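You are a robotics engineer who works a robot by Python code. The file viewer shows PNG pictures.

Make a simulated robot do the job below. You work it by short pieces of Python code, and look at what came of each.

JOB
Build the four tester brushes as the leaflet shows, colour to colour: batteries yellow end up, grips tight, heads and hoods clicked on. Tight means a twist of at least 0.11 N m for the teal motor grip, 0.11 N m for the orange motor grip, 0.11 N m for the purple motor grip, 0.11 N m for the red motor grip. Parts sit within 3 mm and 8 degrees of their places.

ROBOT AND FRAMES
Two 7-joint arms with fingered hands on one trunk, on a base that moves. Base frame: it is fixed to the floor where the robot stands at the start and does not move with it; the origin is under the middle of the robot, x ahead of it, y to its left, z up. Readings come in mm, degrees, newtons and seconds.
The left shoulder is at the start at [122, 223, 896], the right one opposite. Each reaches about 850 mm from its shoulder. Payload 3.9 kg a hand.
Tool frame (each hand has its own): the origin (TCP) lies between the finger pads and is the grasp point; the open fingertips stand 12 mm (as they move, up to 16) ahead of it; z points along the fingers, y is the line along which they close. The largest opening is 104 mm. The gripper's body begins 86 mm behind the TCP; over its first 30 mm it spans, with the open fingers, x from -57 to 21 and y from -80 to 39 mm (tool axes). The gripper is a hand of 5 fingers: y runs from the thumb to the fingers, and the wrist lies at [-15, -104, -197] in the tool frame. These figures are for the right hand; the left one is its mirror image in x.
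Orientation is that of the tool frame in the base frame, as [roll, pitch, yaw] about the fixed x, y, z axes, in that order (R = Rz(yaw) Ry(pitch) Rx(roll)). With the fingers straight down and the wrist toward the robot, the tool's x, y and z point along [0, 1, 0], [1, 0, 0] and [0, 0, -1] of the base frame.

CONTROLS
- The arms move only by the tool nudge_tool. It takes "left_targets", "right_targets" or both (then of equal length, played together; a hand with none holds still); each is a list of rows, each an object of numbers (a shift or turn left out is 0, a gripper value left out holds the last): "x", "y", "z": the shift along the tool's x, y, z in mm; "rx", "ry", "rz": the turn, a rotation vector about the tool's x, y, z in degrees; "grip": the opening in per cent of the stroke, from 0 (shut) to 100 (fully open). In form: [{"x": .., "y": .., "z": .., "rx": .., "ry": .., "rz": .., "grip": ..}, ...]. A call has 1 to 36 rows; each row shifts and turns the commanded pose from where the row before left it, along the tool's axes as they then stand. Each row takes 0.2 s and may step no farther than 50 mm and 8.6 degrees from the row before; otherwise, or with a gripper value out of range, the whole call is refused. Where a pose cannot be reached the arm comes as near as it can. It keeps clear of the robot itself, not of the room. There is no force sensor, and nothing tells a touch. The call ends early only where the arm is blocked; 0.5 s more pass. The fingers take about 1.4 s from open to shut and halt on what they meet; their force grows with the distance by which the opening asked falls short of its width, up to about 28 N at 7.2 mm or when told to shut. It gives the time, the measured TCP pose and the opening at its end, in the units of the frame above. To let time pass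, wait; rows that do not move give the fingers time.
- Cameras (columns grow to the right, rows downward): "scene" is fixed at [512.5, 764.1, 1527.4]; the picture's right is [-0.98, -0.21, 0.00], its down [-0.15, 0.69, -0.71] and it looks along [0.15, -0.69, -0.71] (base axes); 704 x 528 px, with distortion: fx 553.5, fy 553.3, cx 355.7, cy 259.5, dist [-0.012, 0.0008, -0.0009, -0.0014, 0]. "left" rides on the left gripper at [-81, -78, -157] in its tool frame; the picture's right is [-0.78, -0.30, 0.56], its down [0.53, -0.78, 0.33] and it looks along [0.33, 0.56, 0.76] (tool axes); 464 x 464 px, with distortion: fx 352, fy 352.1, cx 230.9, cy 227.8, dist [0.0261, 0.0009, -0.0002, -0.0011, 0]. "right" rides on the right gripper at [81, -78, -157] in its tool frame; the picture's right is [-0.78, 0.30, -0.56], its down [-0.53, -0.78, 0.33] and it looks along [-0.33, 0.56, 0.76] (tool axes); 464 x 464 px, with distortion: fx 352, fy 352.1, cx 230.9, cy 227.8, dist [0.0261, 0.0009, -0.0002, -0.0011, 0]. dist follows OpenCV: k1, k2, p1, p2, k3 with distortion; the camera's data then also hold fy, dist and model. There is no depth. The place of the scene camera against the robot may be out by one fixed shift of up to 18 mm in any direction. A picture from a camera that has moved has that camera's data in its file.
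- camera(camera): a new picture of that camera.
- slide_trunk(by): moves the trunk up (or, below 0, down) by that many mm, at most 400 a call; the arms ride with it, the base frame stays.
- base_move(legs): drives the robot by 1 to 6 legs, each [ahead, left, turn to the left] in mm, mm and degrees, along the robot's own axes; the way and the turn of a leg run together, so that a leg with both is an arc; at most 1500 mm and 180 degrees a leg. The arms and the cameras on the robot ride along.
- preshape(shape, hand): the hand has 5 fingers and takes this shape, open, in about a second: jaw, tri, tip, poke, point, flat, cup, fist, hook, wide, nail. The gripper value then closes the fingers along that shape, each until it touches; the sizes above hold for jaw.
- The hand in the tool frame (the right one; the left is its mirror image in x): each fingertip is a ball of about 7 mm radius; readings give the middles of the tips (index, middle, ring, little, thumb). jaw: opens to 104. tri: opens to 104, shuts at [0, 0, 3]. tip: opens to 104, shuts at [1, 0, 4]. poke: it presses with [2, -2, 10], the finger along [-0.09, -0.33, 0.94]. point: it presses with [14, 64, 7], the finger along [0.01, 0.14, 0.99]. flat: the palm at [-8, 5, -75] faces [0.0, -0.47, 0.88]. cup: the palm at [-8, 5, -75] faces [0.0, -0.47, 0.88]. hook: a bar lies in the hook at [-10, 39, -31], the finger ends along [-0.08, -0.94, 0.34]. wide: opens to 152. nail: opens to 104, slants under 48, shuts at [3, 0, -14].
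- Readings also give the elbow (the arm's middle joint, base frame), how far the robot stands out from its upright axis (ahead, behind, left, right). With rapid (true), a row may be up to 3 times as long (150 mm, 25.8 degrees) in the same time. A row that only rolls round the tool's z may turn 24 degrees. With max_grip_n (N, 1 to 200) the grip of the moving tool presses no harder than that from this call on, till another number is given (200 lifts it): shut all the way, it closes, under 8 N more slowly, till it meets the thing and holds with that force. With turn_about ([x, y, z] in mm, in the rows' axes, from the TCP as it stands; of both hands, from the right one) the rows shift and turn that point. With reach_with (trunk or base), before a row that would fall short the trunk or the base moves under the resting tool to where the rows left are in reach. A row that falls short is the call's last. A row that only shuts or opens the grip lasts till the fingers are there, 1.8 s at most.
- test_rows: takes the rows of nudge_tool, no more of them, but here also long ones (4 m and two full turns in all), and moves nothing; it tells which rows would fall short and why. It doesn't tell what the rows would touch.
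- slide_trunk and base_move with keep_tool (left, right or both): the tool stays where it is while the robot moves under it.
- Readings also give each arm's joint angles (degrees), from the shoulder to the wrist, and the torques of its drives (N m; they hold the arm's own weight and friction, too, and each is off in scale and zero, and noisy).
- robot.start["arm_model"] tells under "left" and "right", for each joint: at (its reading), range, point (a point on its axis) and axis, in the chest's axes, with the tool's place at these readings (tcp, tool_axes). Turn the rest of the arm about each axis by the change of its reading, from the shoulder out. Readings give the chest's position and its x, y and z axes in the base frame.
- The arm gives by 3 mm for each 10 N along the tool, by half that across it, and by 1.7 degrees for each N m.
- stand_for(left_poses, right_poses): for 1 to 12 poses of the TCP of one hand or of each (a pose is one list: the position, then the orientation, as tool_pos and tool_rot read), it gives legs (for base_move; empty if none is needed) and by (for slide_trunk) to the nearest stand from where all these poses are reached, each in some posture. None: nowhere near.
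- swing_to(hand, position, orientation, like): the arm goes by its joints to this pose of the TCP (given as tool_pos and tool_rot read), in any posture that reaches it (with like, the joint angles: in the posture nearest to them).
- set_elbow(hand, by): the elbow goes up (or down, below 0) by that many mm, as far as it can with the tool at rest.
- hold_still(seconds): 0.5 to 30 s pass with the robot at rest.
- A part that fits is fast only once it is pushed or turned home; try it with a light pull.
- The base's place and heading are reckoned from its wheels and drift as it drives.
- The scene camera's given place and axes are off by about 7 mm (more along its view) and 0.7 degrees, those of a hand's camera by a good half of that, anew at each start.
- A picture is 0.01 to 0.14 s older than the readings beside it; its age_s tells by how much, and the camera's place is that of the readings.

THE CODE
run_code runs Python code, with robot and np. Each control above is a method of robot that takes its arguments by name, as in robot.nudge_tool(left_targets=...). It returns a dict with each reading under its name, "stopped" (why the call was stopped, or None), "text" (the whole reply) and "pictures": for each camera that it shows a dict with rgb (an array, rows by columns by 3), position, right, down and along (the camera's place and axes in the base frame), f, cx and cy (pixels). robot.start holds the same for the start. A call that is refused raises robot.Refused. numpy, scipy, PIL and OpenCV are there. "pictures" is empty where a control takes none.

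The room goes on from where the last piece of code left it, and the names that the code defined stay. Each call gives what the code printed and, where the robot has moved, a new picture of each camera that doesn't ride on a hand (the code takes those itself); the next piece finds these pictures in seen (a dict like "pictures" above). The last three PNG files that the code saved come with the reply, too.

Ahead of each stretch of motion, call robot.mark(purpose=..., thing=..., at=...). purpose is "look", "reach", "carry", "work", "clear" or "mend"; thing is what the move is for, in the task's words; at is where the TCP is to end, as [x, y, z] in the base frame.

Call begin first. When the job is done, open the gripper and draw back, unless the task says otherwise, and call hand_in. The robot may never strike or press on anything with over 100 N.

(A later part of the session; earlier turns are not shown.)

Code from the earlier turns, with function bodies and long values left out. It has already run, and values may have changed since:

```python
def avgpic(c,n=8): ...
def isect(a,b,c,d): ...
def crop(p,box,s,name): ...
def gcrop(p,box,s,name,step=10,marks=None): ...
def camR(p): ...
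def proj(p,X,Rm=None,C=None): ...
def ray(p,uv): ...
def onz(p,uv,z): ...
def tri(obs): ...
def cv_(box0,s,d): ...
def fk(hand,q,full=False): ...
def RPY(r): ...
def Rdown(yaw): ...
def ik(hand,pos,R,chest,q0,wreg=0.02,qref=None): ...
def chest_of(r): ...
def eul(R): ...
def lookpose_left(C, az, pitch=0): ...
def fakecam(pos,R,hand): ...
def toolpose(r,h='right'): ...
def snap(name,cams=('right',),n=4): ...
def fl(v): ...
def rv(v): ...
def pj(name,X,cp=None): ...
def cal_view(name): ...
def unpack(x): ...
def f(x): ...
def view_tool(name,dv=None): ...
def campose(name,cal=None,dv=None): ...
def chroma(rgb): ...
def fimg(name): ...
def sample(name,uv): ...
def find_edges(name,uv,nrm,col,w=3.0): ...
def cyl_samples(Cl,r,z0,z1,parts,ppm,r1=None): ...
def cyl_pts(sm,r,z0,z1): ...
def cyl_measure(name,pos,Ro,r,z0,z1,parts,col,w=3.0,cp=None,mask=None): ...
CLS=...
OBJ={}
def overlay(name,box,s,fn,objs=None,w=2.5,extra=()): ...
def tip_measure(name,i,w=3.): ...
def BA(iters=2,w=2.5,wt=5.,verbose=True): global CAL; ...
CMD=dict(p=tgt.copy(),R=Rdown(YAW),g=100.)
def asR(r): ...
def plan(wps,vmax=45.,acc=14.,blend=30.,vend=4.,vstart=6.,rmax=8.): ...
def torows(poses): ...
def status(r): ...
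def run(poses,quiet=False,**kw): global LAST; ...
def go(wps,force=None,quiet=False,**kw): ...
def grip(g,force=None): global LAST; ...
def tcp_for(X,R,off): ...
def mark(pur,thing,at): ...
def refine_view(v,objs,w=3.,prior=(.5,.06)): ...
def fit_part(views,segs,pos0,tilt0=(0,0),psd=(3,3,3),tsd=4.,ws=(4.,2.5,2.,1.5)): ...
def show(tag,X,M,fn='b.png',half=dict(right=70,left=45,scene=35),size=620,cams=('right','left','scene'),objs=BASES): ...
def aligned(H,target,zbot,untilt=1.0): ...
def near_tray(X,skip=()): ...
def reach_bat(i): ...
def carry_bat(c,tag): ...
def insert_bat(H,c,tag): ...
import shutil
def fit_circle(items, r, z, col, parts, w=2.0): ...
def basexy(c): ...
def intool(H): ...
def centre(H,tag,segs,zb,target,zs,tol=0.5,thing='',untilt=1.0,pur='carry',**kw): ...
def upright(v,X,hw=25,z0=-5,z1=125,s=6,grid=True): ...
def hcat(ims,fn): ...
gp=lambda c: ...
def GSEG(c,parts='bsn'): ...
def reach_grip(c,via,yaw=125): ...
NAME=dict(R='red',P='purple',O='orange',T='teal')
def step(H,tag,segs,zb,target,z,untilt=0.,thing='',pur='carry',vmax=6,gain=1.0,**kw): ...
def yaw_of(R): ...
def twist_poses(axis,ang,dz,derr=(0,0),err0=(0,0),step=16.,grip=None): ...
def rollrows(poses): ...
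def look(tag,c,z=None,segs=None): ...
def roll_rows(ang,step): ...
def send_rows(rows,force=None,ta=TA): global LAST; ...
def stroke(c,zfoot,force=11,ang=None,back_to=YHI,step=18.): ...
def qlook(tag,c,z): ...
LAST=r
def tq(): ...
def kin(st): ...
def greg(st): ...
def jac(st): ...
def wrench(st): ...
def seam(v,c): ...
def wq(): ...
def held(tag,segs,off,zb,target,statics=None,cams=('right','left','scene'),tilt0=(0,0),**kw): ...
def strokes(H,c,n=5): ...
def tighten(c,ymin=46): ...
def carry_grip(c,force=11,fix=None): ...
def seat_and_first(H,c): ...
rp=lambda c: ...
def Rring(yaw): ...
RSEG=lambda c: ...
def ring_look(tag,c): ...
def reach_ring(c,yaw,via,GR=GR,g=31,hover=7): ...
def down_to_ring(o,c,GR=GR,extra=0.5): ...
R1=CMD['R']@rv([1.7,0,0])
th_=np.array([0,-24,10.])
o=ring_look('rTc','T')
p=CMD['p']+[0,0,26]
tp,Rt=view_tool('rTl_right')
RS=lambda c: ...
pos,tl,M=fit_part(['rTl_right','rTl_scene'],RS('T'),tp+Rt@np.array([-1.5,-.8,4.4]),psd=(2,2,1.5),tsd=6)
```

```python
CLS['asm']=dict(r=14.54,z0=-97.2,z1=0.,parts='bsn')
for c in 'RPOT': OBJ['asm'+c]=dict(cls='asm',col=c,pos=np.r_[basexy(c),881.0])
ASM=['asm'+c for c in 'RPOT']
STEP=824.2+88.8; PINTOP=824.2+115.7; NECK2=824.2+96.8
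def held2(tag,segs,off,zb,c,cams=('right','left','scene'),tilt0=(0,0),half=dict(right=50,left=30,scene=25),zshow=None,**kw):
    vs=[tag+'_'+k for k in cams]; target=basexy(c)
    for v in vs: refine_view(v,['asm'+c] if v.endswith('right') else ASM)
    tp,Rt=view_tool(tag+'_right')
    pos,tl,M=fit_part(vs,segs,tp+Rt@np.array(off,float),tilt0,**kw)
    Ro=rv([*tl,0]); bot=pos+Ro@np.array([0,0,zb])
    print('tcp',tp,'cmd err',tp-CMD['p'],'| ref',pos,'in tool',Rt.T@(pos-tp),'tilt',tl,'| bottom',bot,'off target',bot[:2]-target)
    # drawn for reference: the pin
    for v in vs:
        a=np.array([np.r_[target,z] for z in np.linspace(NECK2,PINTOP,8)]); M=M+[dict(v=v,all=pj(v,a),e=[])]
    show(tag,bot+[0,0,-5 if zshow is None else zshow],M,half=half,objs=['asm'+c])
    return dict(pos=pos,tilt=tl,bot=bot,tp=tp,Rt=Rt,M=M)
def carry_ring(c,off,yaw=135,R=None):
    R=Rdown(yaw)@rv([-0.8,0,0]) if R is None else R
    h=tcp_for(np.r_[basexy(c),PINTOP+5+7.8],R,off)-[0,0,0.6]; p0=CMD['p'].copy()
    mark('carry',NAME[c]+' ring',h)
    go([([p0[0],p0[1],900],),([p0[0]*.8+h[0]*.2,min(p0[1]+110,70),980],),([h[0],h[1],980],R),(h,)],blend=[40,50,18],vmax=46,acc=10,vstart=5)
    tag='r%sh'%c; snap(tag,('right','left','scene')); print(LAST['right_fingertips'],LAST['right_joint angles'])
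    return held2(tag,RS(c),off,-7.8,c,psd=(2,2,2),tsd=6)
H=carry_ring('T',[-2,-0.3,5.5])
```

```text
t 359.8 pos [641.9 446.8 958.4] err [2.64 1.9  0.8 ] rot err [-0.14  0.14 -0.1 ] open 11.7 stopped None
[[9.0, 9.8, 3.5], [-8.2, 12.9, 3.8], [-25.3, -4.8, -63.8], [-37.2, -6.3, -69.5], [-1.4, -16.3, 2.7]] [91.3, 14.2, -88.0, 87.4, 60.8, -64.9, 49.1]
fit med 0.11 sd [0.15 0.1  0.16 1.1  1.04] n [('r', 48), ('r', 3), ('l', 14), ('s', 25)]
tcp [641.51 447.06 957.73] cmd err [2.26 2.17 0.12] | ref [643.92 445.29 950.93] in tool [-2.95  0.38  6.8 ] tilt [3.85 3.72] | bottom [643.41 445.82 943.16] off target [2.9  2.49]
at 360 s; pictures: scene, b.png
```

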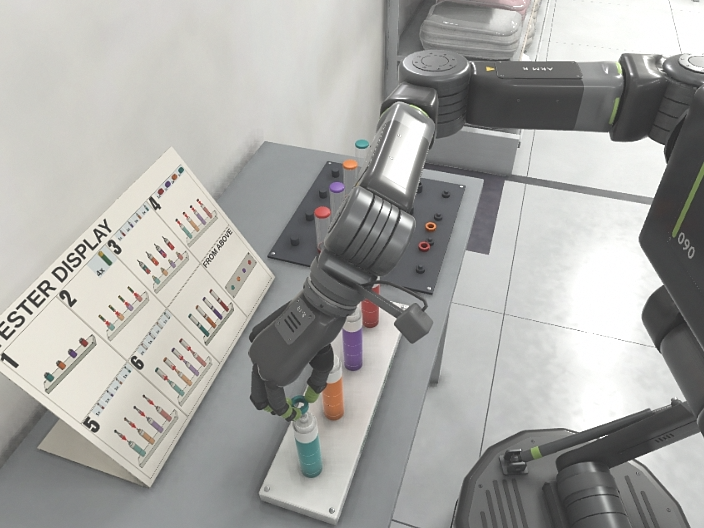

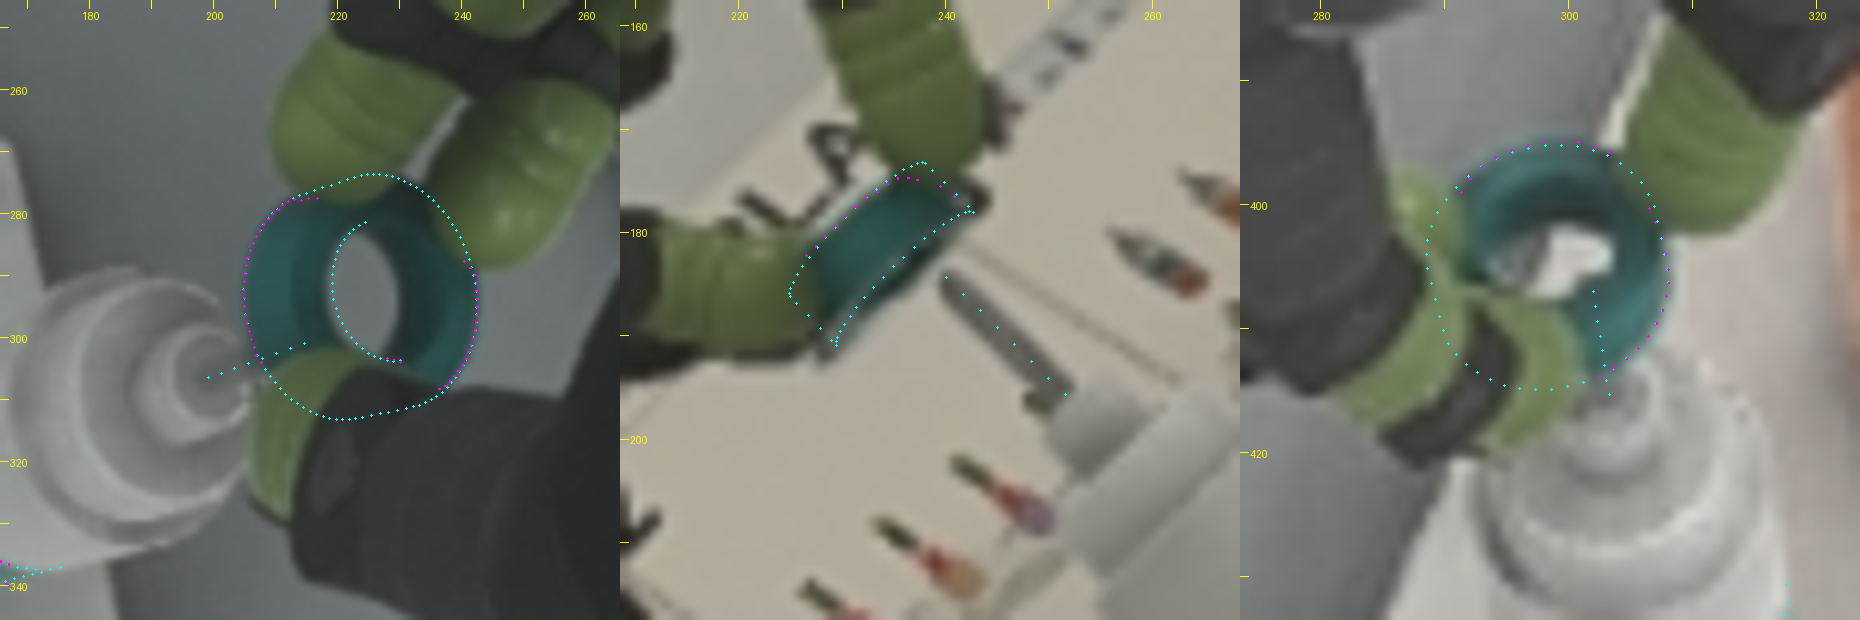

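```python
_cs=cyl_samples
def cyl_samples(Cl,r,z0,z1,parts,ppm,r1=None):
    if 'b' in parts and Cl[2]<z0:
        a=_cs(Cl,r,z0,z1,parts.replace('b',''),ppm); rho=np.hypot(Cl[0],Cl[1]); ph=np.arctan2(Cl[1],Cl[0]); al=np.arccos(min(r/rho,1))
        n=int((2*np.pi-2*al)*r*ppm/1.3); t=ph+al+(2*np.pi-2*al)*(np.arange(n)+.5)/max(n,1)
        return np.r_[a,np.stack([t,0*t,0*t,0*t+1],1)]
    return _cs(Cl,r,z0,z1,parts,ppm)
H=held2('rTh',RS('T'),intool(H),-7.8,'T',tilt0=H['tilt'],psd=(2,2,2),tsd=6)
def step2(H,tag,segs,zb,c,z,untilt=0.,thing='',pur='carry',vmax=6,gain=1.0,pre=None,**kw):
    target=basexy(c); tg=H['bot'][:2]+gain*(target-H['bot'][:2])
    p,R=aligned(H,tg,z,untilt); mark(pur,thing,p); w=[(p,R)]
    if pre is not None: w=[aligned(H,tg,pre,untilt)]+w
    go(w,vmax=vmax,acc=2.5,vstart=2,vend=1.5,rmax=2.5,blend=2)
    snap(tag,('right','left','scene')); wq()
    return held2(tag,segs,intool(H),zb,c,tilt0=H['tilt']*(1-untilt),**kw)
H=step2(H,'rTi',RS('T'),-7.8,'T',NECK2+3,untilt=.8,thing='teal ring',pre=PINTOP-1,psd=(2,2,2),tsd=4)
```

```text
fit med 0.24 sd [0.11 0.11 0.1  1.   0.82] n [('r', 45), ('r', 3), ('l', 25), ('s', 26)]
tcp [641.51 447.06 957.73] cmd err [2.26 2.17 0.12] | ref [642.83 445.73 952.31] in tool [-1.88 -0.06  5.41] tilt [ 1.13 -4.16] | bottom [643.4  445.88 944.53] off target [2.89 2.56]
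t 362.2 pos [640.4 441.2 937.5] err [ 3.26 -1.35  0.36] rot err [-0.16  0.14 -0.15] open 11.8 stopped None
   yaw 135 res [-0.02  0.04 -0.02 -0.03] F [ 0.1  -0.14  0.09] M [-0.02  0.06  0.05] tips [[9.0, 9.8, 3.5], [-8.2, 12.9, 3.8], [0.2, -15.8, 3.5]]
fit med 0.22 sd [0.1  0.11 0.1  1.06 0.79] n [('r', 41), ('r', 7), ('l', 20), ('s', 25)]
tcp [639.58 441.64 937.38] cmd err [ 2.43 -0.91  0.25] | ref [639.92 440.54 932.06] in tool [-1.19 -0.31  5.31] tilt [ 3.04 -3.81] | bottom [640.43 440.95 924.29] off target [-0.08 -2.37]
at 362 s; pictures: scene, b.png
```

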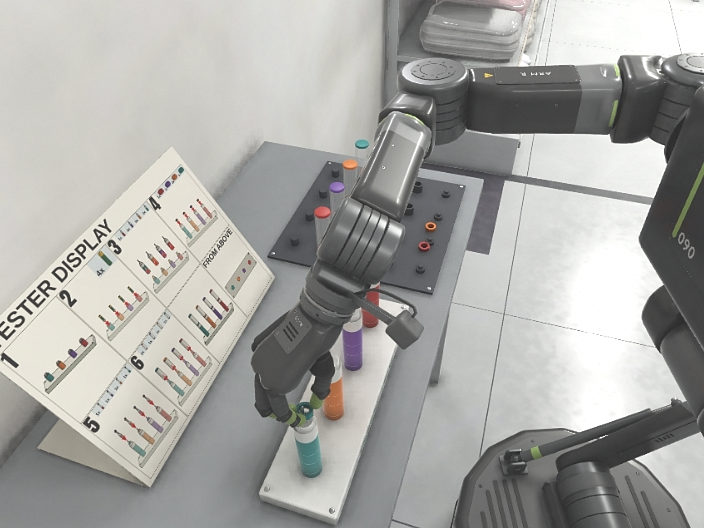

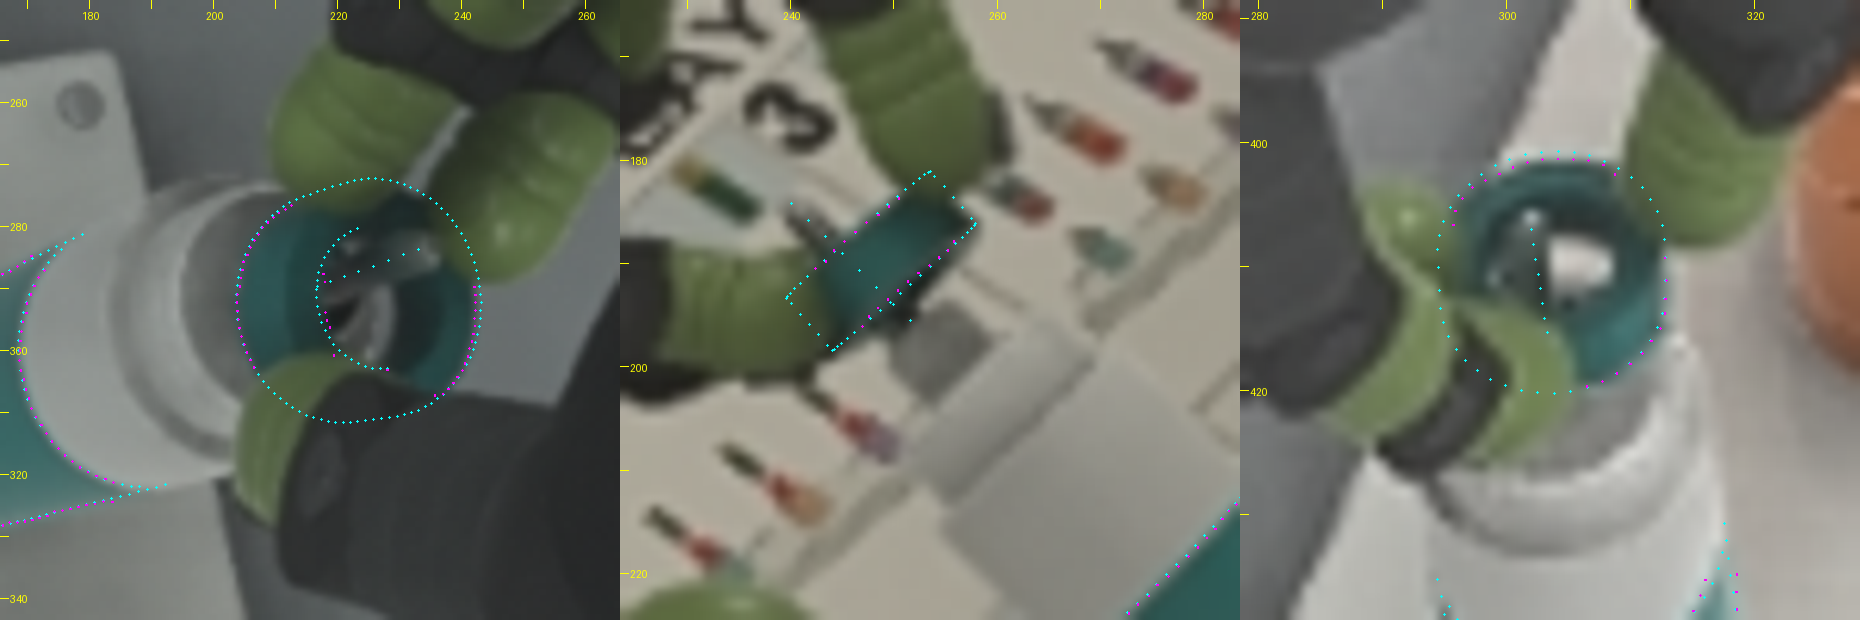

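```python
H=step2(H,'rTj',RS('T'),-7.8,'T',NECK2+1.0,untilt=0,gain=.75,thing='teal ring',vmax=2.5,psd=(2,2,2),tsd=2)
```

```text
t 363.0 pos [640.5 443.7 935.2] err [ 3.3  -0.63  0.35] rot err [-0.23  0.07 -0.15] open 11.8 stopped None
   yaw 135 res [-0.13  0.02  0.03 -0.04] F [ 0.54  1.01 -0.55] M [-0.13  0.09  0.05] tips [[9.0, 9.8, 3.5], [-8.2, 12.9, 3.8], [0.2, -15.8, 3.5]]
fit med 0.23 sd [0.08 0.08 0.11 0.82 0.66] n [('r', 41), ('r', 14), ('l', 26), ('s', 28)]
tcp [639.8  443.57 934.09] cmd err [ 2.6  -0.75 -0.76] | ref [640.14 442.37 929.16] in tool [-1.24 -0.4   4.92] tilt [ 2.35 -2.61] | bottom [640.5  442.69 921.38] off target [-0.02 -0.64]
at 363 s; pictures: scene, b.png
```

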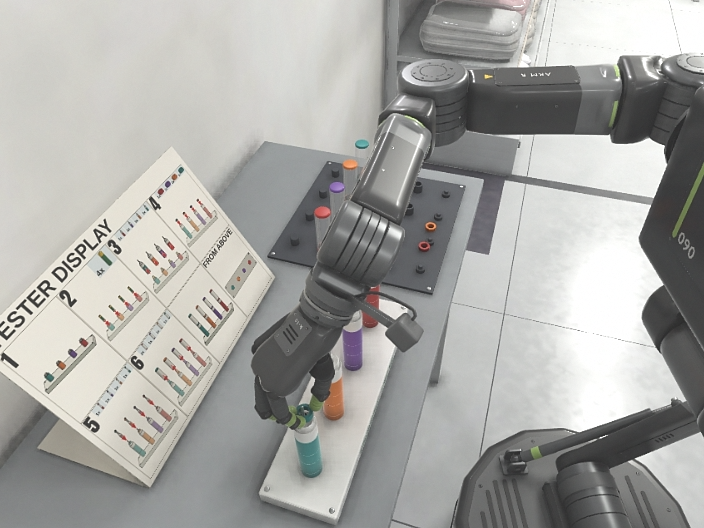

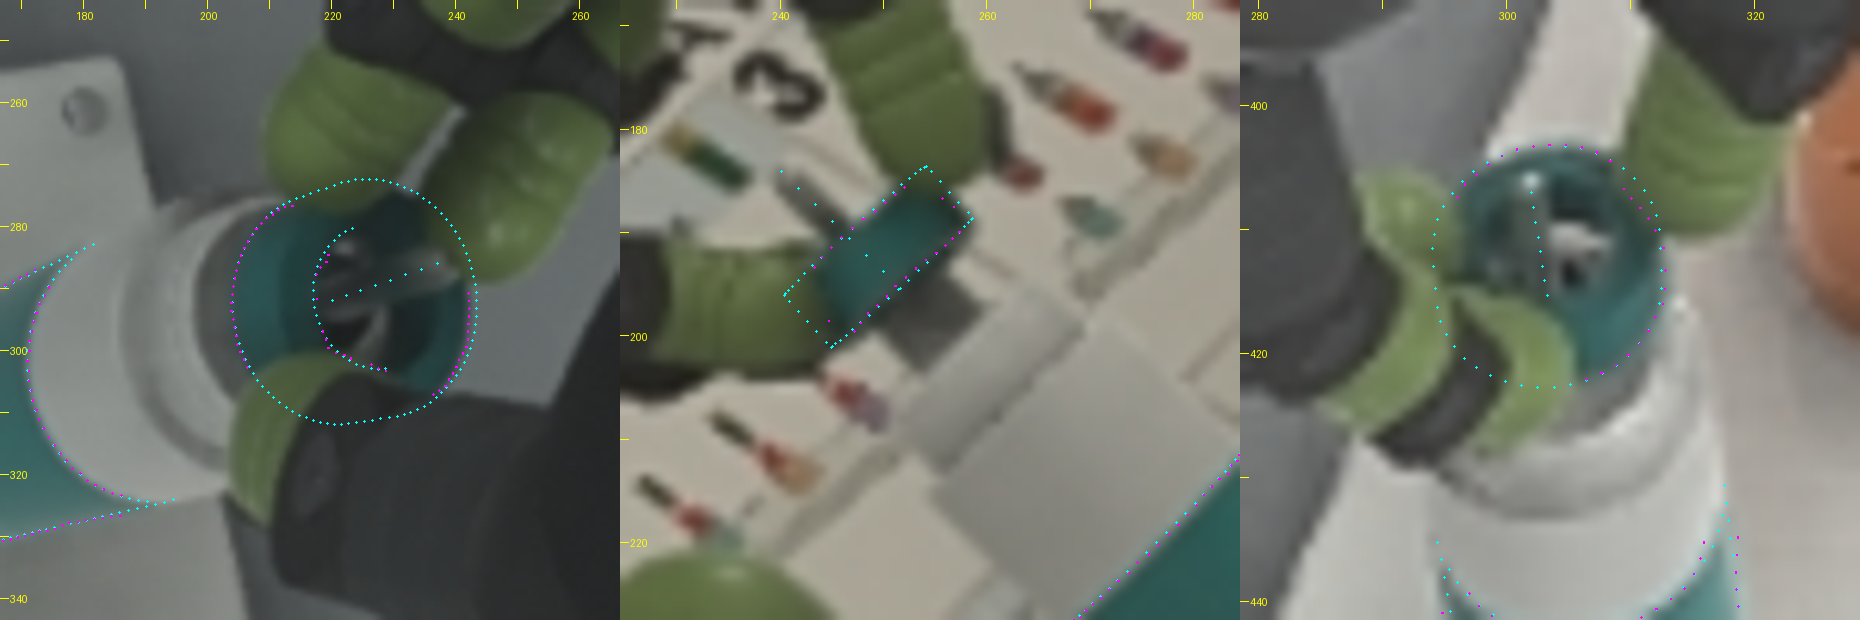

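```python
H=step2(H,'rTk',RS('T'),-7.8,'T',STEP-0.3,untilt=0,gain=1.0,thing='teal ring',vmax=2.5,psd=(2,2,2),tsd=2)
```

```text
t 364.3 pos [639.5 444.7 925.3] err [ 2.28 -0.26 -0.87] rot err [-0.23  0.07 -0.15] open 11.8 stopped None
   yaw 135 res [ 0.2   0.16 -0.07  0.01] F [-0.61  0.47 -1.76] M [-0.03 -0.05 -0.04] tips [[9.0, 9.8, 3.5], [-8.2, 12.9, 3.8], [0.2, -15.8, 3.5]]
fit med 0.21 sd [0.09 0.09 0.11 0.85 0.66] n [('r', 39), ('r', 7), ('l', 23), ('s', 20)]
tcp [639.36 444.78 925.73] cmd err [ 2.15 -0.19 -0.44] | ref [640.65 443.6  920.32] in tool [-1.9   0.31  5.34] tilt [-0.31 -0.88] | bottom [640.77 443.56 912.52] off target [0.26 0.23]
at 364 s; pictures: scene, b.png
```

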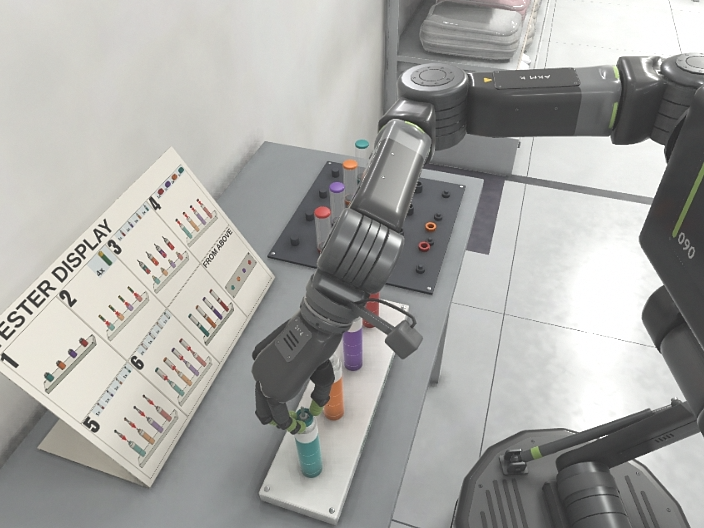

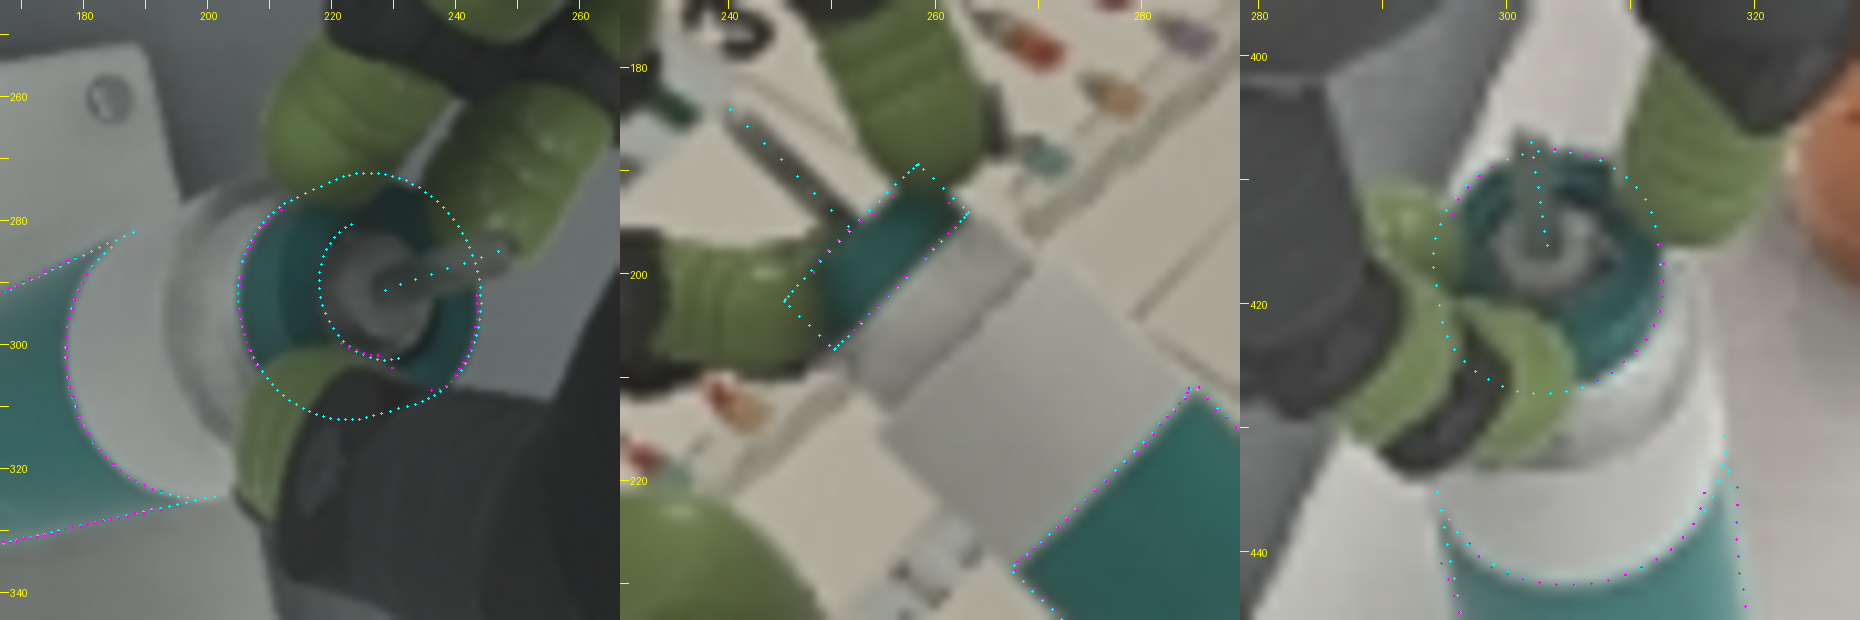

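```python
mark('clear','teal ring',CMD['p']); grip(31)
snap('rTm',('right','left','scene')); H=held2('rTm',RS('T'),intool(H),-7.8,'T',psd=(2,2,2),tsd=2); shutil.copy('b.png','a.png')
def Rring(yaw): return Rdown(yaw)@rv([-0.8,0,0])
GR=np.array([-0.2,-0.2,4.5]); ERR=np.array([-0.5,-0.8,0.3]); p0=CMD['p'].copy()
o=reach_ring('O',85,[([p0[0],p0[1],982],None,31),([600,120,982],Rring(100),31)],GR=GR,hover=5)
```

```text
t 366.0 pos [639.2 444.5 924.8] err [ 1.98 -0.46 -1.37] rot err [-0.23  0.07 -0.15] open 30.5 stopped None
 tips [[8.8, 22.5, 4.0], [-8.7, 23.1, 4.5], [-26.1, -6.7, -57.8], [-36.1, -8.1, -62.2], [-1.4, -25.4, 3.1]]
fit med 0.18 sd [0.17 0.09 0.17 0.89 1.03] n [('r', 83), ('r', 4), ('l', 33), ('s', 45)]
tcp [638.97 444.58 925.22] cmd err [ 1.75 -0.38 -0.95] | ref [640.62 442.86 919.77] in tool [-2.55  0.18  5.37] tilt [-0.18 -0.19] | bottom [640.64 442.83 911.97] off target [ 0.13 -0.49]
t 370.9 pos [ 539.8 -100.5  781.4] err [ 0.95 -0.43 -1.3 ] rot err [ 0.09 -0.11 -0.  ] open 30.8 stopped None
fit med 0.07 sd [0.14 0.16 0.28 0.1  0.1 ] n [('r', 47), ('r', 26)]
ring [ 537.46 -100.4   773.55] in tool [-0.46 -1.44  7.83] tp-cmd [-0.04 -0.02 -1.29] [79.5, 98.8, -120.2, 128.1, 13.4, -44.1, 89.7]
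   yaw 85 res [-0.2   0.08 -0.09 -0.  ] F [ 1.21  0.63 -1.03] M [-0.16  0.2  -0.11] tips [[8.8, 22.5, 4.0], [-8.7, 23.1, 4.5], [-1.4, -25.4, 3.1]]
at 371 s; pictures: scene, a.png, b.png
```

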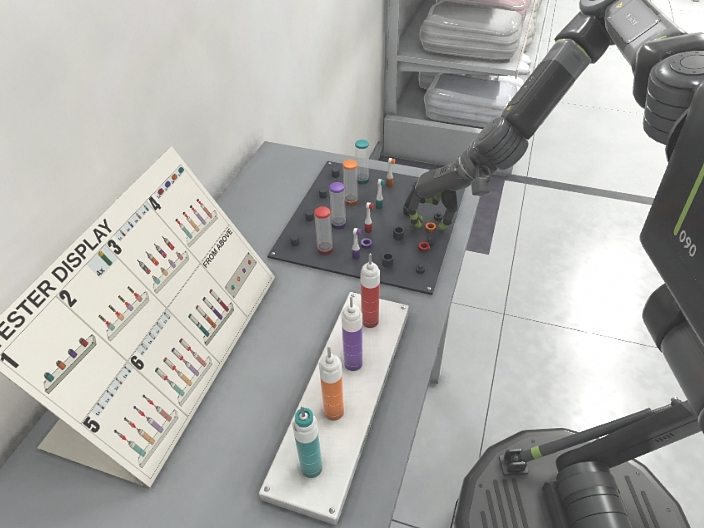

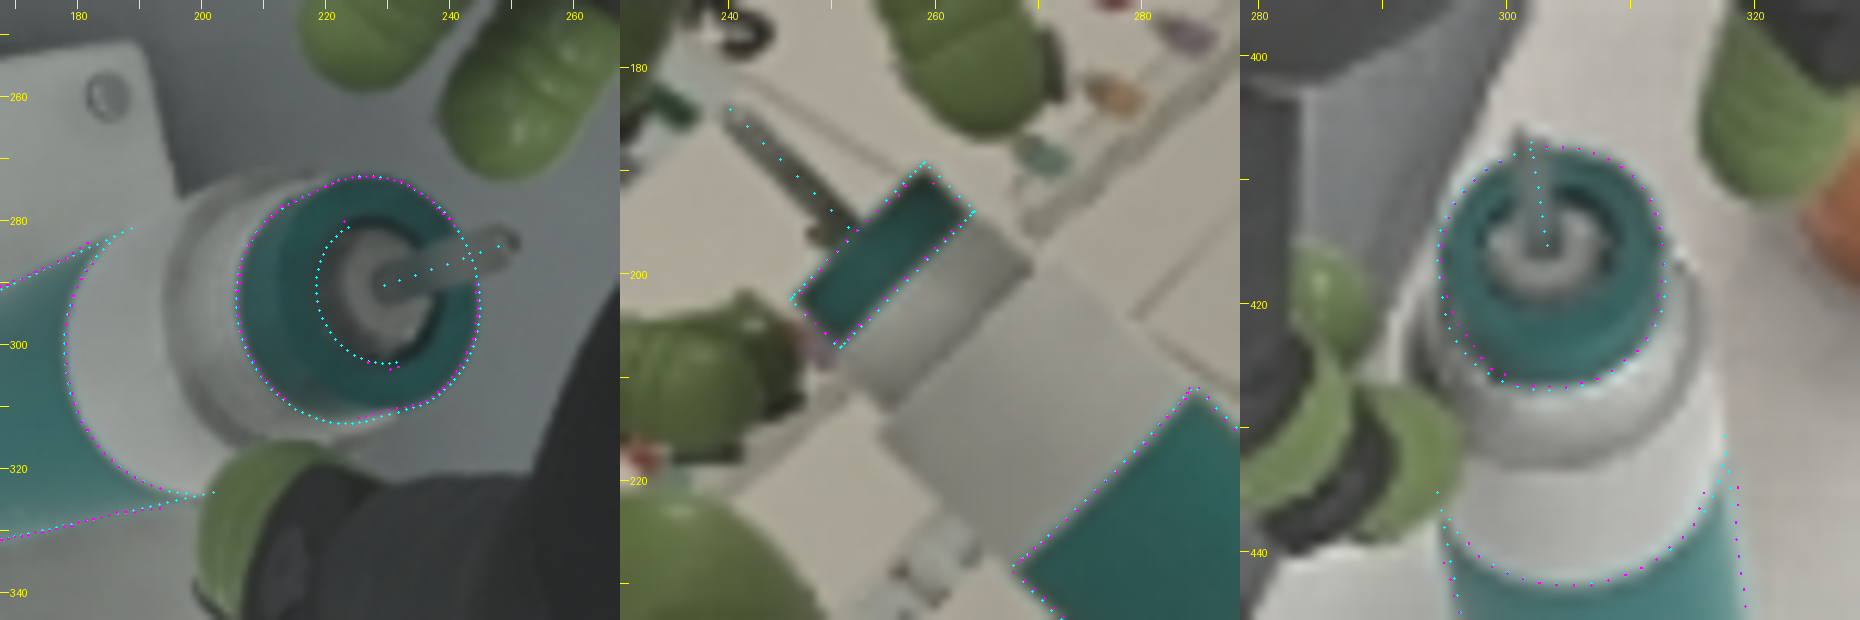

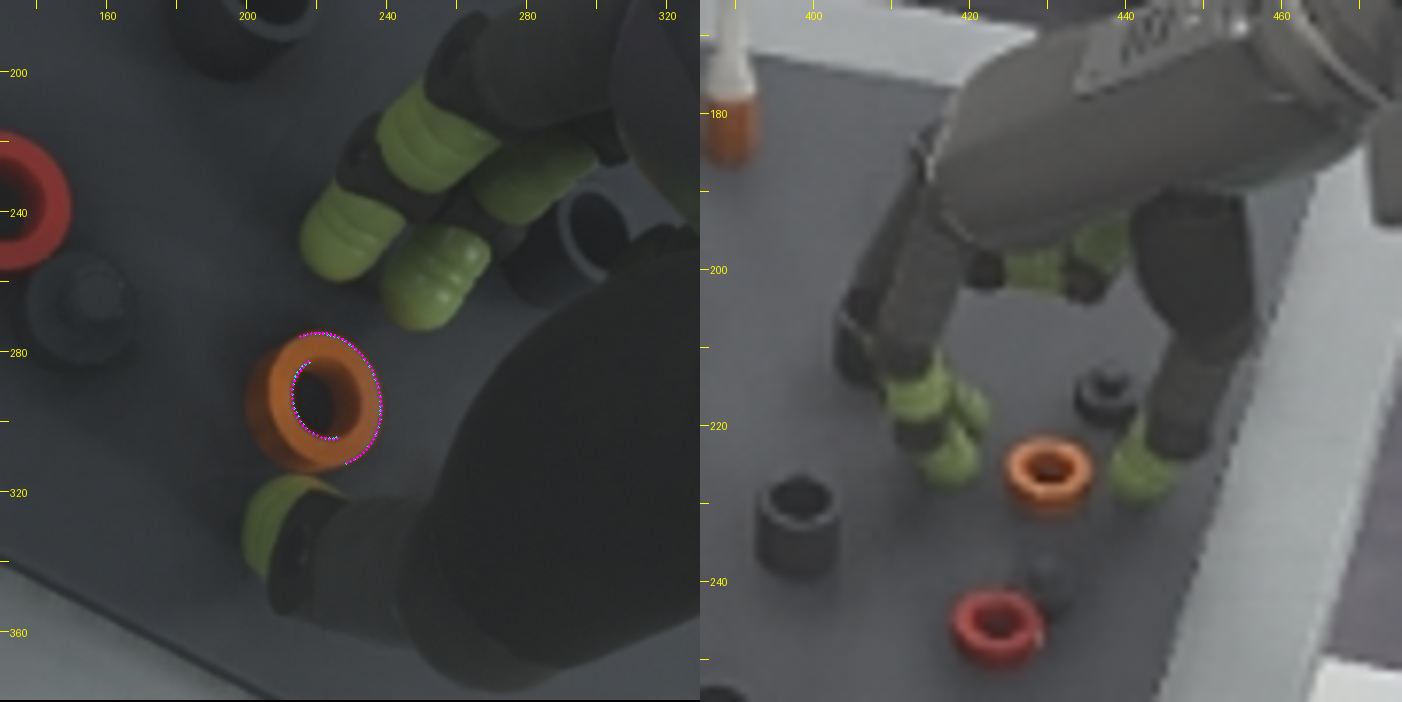

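```python
STEP=912.2
def close_on_ring(o,c,GR=GR,extra=0.5,g=0.):
    pos,tp,Rt=o; d=pos-(tp+Rt@GR); d[2]-=extra; d[:2]*=.8; p=CMD['p']+d
    mark('reach',NAME[c]+' ring',p)
    ps=plan([(p,)],vmax=4,acc=2,vstart=2.5,vend=1.5); run(ps+[(p,CMD['R'],g)],max_grip_n=5)
    return ring_look('r%sc'%c,c)
o=close_on_ring(o,'O')
```

```text
t 372.6 pos [ 538.1 -101.6  779.7] err [ 0.21 -1.42  0.85] rot err [ 0.09 -0.11 -0.  ] open 12.5 stopped None
fit med 0.17 sd [0.16 0.17 0.28 0.1  0.1 ] n [('r', 40), ('r', 26)]
ring [ 539.18 -102.32  773.47] in tool [-0.79  1.12  5.85] tp-cmd [ 0.14 -1.27  0.45] [79.4, 98.6, -120.6, 127.9, 12.7, -44.0, 90.4]
   yaw 85 res [-0.31 -0.04  0.02  0.03] F [ 1.25  0.75 -3.19] M [-0.09 -0.15 -0.07] tips [[8.9, 12.5, 4.1], [-8.4, 15.0, 4.4], [-0.2, -13.8, 2.3]]
at 373 s; pictures: scene, b.png
```

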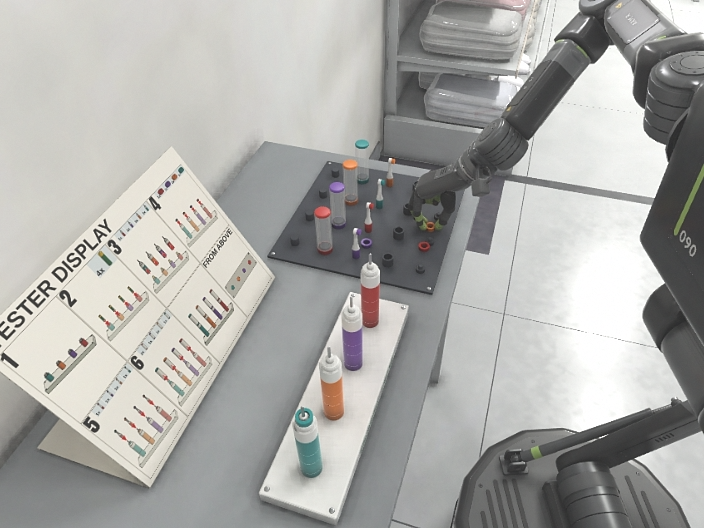

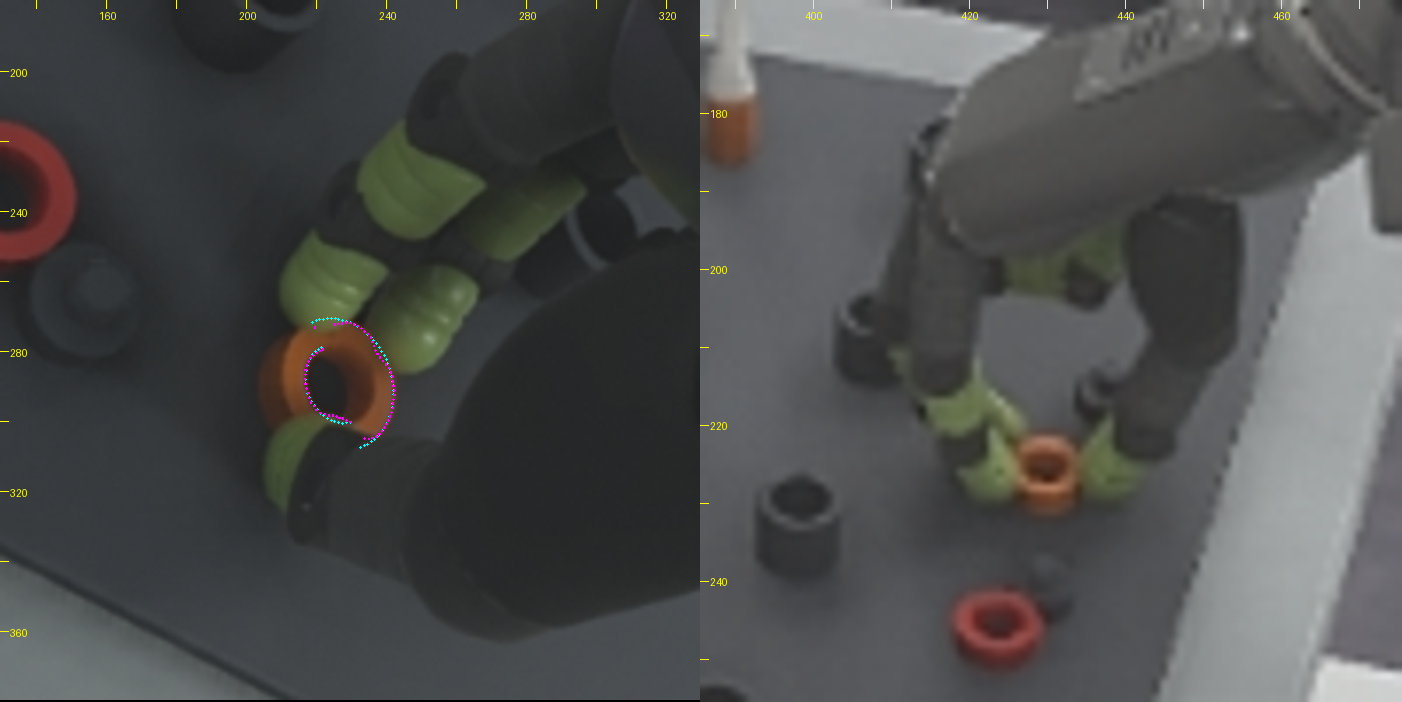

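```python
def lift_ring(c,off):
    p=CMD['p']+[0,0,26]; mark('carry',NAME[c]+' ring',p); go([(p,)],vmax=8,acc=3,vstart=3,vend=4)
    tag='r%sl'%c; snap(tag,('right','scene')); tp,Rt=view_tool(tag+'_right')
    pos,tl,M=fit_part([tag+'_right',tag+'_scene'],RS(c),tp+Rt@np.array(off),psd=(2,2,1.5),tsd=6)
    o=Rt.T@(pos-tp); print(o,tl,LAST['right_fingertips']); show(tag,pos,M,half=dict(right=45,scene=25),cams=('right','scene'),objs=[],fn='a.png')
    return o,tl,sum(len(m['e']) for m in M)
off,tl,n=lift_ring('O',[-0.8,1,5.3])
if n>60 and off[2]<6.8 and np.linalg.norm(tl)<8: H=carry_ring('O',off)
```

```text
t 374.0 pos [ 538.5 -100.9  806.5] err [ 0.61 -0.72  1.65] rot err [ 0.09 -0.11 -0.  ] open 7.9 stopped None
fit med 0.09 sd [0.22 0.3  0.42 1.92 2.5 ] n [('r', 45), ('s', 14)]
[-1.25  0.38 10.84] [-5.05  0.44] [[7.4, 8.3, 3.4], [-8.1, 12.6, 4.0], [-24.7, -4.7, -63.7], [-35.7, -5.9, -68.9], [-0.2, -9.3, 1.9]]
at 374 s; pictures: scene, a.png
```

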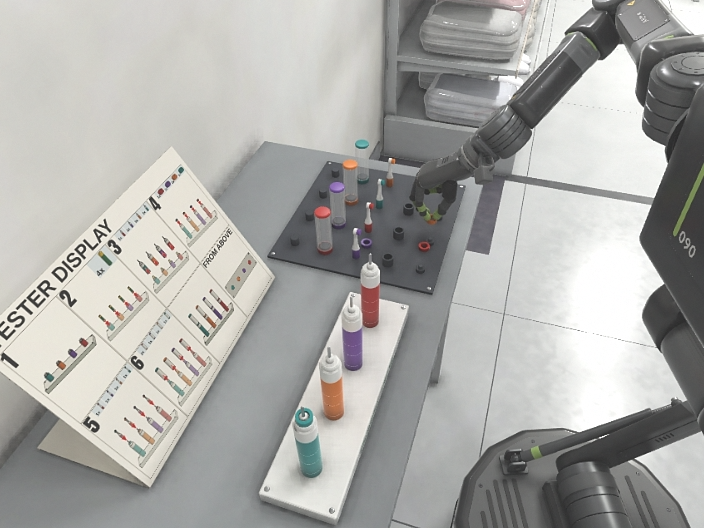

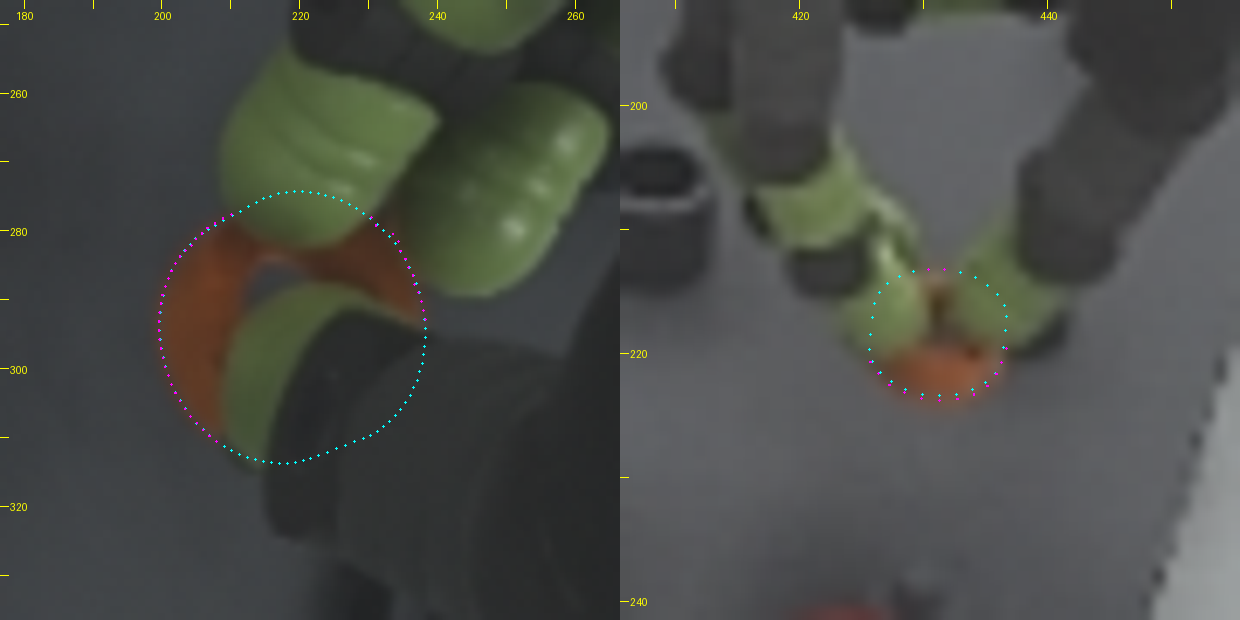

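```python
p=CMD['p'].copy(); p[2]=783.2; mark('mend','orange ring',p)
run(plan([(p,)],vmax=7,acc=3,vstart=3,vend=1.5)+[(p,CMD['R'],31.)])
o=ring_look('rOe','O')
```

```text
t 376.0 pos [537.3 -99.7 784.8] err [-0.59  0.48  1.6 ] rot err [ 0.09 -0.11 -0.  ] open 30.9 stopped None
fit med 0.11 sd [0.14 0.16 0.28 0.1  0.1 ] n [('r', 46), ('r', 25)]
ring [ 537.36 -101.89  773.63] in tool [-1.82  0.1  11.1 ] tp-cmd [-0.64  0.09  1.53] [81.0, 99.6, -120.9, 128.9, 14.3, -44.6, 88.5]
   yaw 85 res [-0.05  0.03 -0.03 -0.01] F [ 0.2   0.04 -0.12] M [-0.03  0.06 -0.01] tips [[9.7, 23.5, 4.2], [-7.4, 23.1, 4.0], [1.0, -24.2, 3.5]]
at 376 s; pictures: scene, b.png
```

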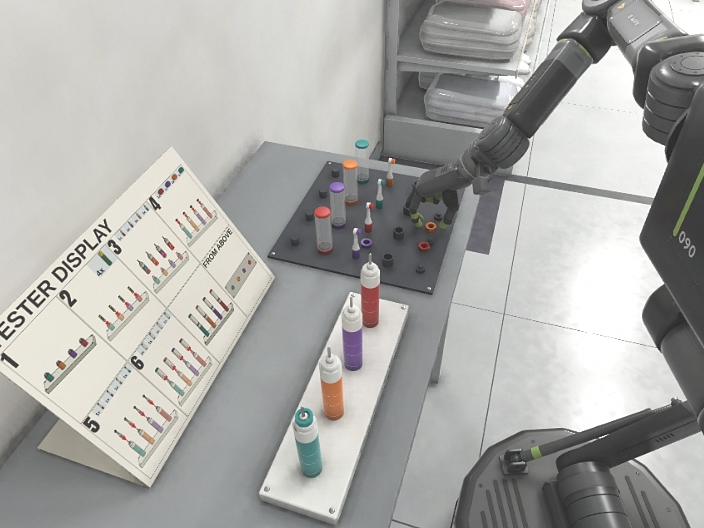

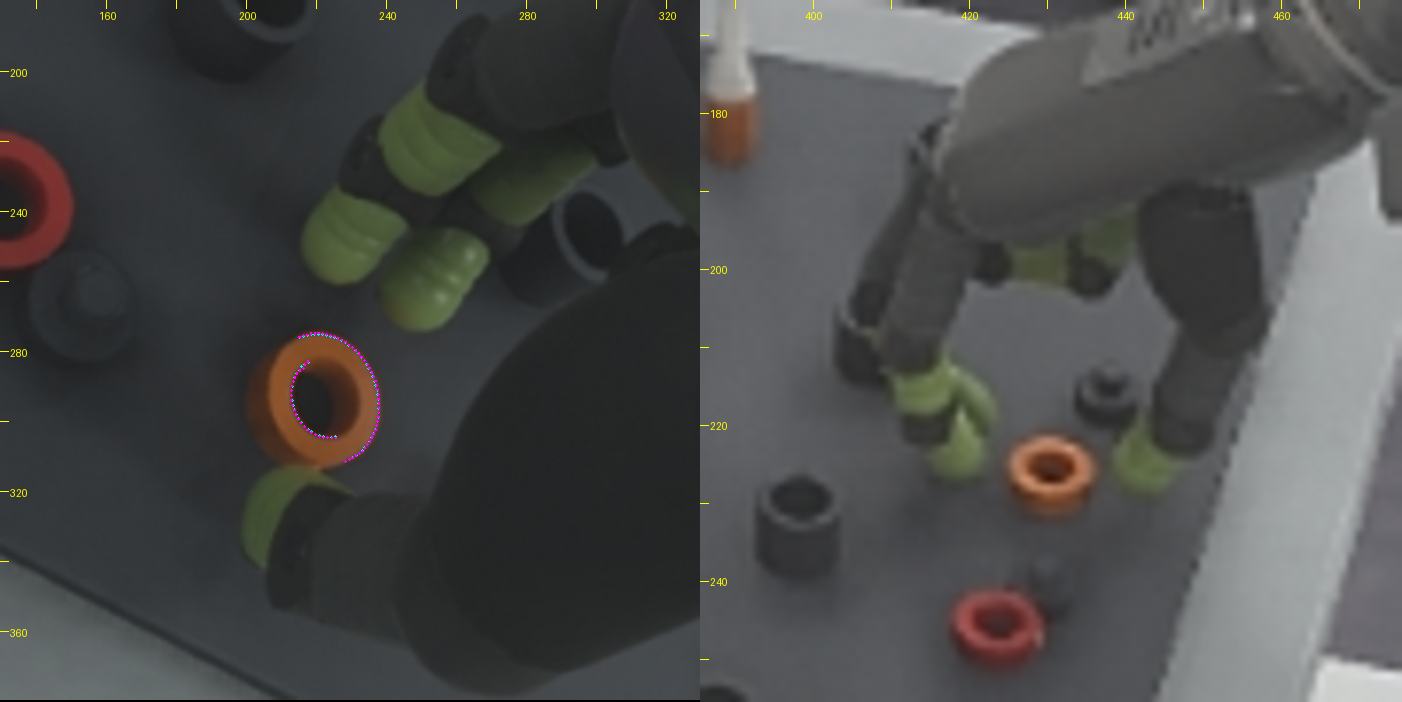

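```python
p=CMD['p']+CMD['R']@np.array([-1.2,0.1,0]); p[2]=776.3; mark('mend','orange ring',p)
go([(p,)],vmax=4,acc=2,vstart=2.5,vend=1.5)
o=ring_look('rOf','O')
```

```text
t 377.1 pos [ 536.9 -102.2  779.4] err [-0.99 -0.82  3.1 ] rot err [ 0.09 -0.11 -0.  ] open 31.6 stopped None
fit med 0.1 sd [0.14 0.16 0.28 0.1  0.1 ] n [('r', 47), ('r', 26)]
ring [ 537.91 -102.32  773.68] in tool [-0.25  0.13  5.  ] tp-cmd [-0.17 -0.69  2.38] [80.7, 98.9, -121.8, 128.0, 12.7, -43.9, 90.1]
   yaw 85 res [-0.19  0.29  0.05 -0.07] F [-0.76 -0.74 -1.88] M [0.18 0.11 0.16] tips [[9.7, 23.5, 4.2], [-7.4, 23.1, 4.0], [-0.3, -23.1, 3.3]]
at 377 s; pictures: scene, b.png
```

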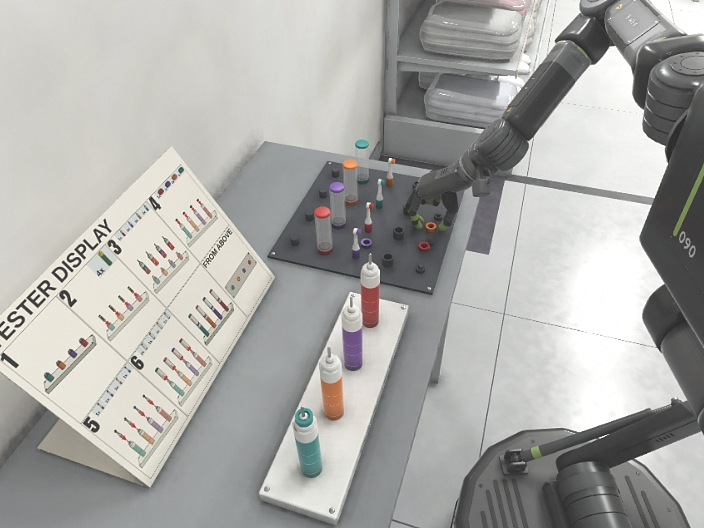

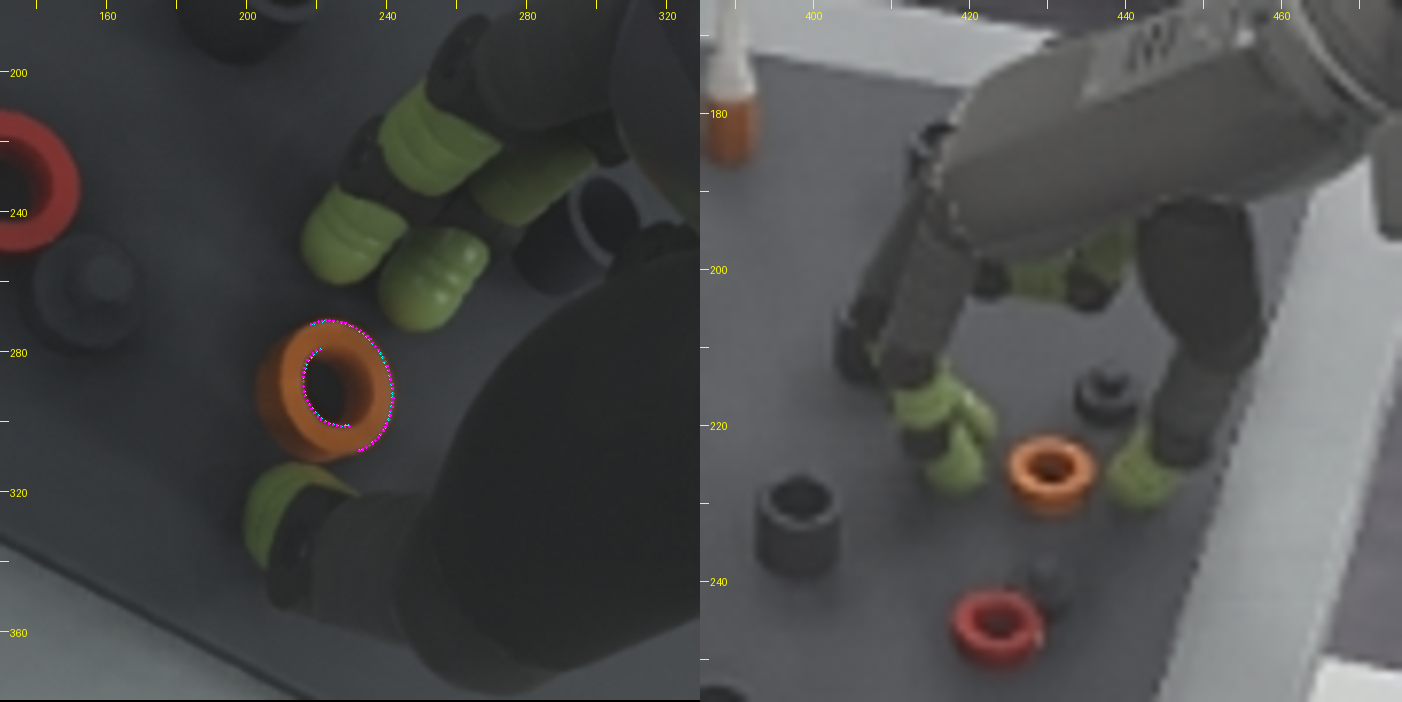

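```python
def circ(t):
    a=np.array([t[i][:2] for i in (0,1,4)]); A=2*(a[1:]-a[0]); b=(a[1:]**2).sum(1)-(a[0]**2).sum(); c=np.linalg.solve(A,b); return c,np.linalg.norm(a[0]-c)
p=CMD['p']-[0,0,1.5]; mark('mend','orange ring',p)
run([(p,CMD['R'],CMD['g']),(p,CMD['R'],0.)],max_grip_n=5)
o=ring_look('rOc','O'); print(circ(LAST['right_fingertips']))
```

```text
t 379.0 pos [ 536.9 -100.2  777.4] err [-0.99  1.18  2.6 ] rot err [-0.06  0.41 -0.3 ] open 9.1 stopped None
fit med 0.16 sd [0.14 0.17 0.28 0.1  0.1 ] n [('r', 34), ('r', 27)]
ring [533.42 -99.74 773.41] in tool [-0.27 -3.67  3.92] tp-cmd [-0.82  1.57  2.56] [80.6, 98.5, -121.5, 128.1, 13.6, -44.8, 89.8]
   yaw 85 res [-1.41  0.07 -0.21 -0.04] F [ 2.85  0.69 -9.67] M [-0.25 -0.25 -0.14] tips [[9.0, 8.8, 4.2], [-8.9, 9.2, 4.6], [-1.4, -19.4, 3.0]]
(array([-0.24, -3.81]), np.float64(15.63193662271108))
at 379 s; pictures: scene, b.png
```

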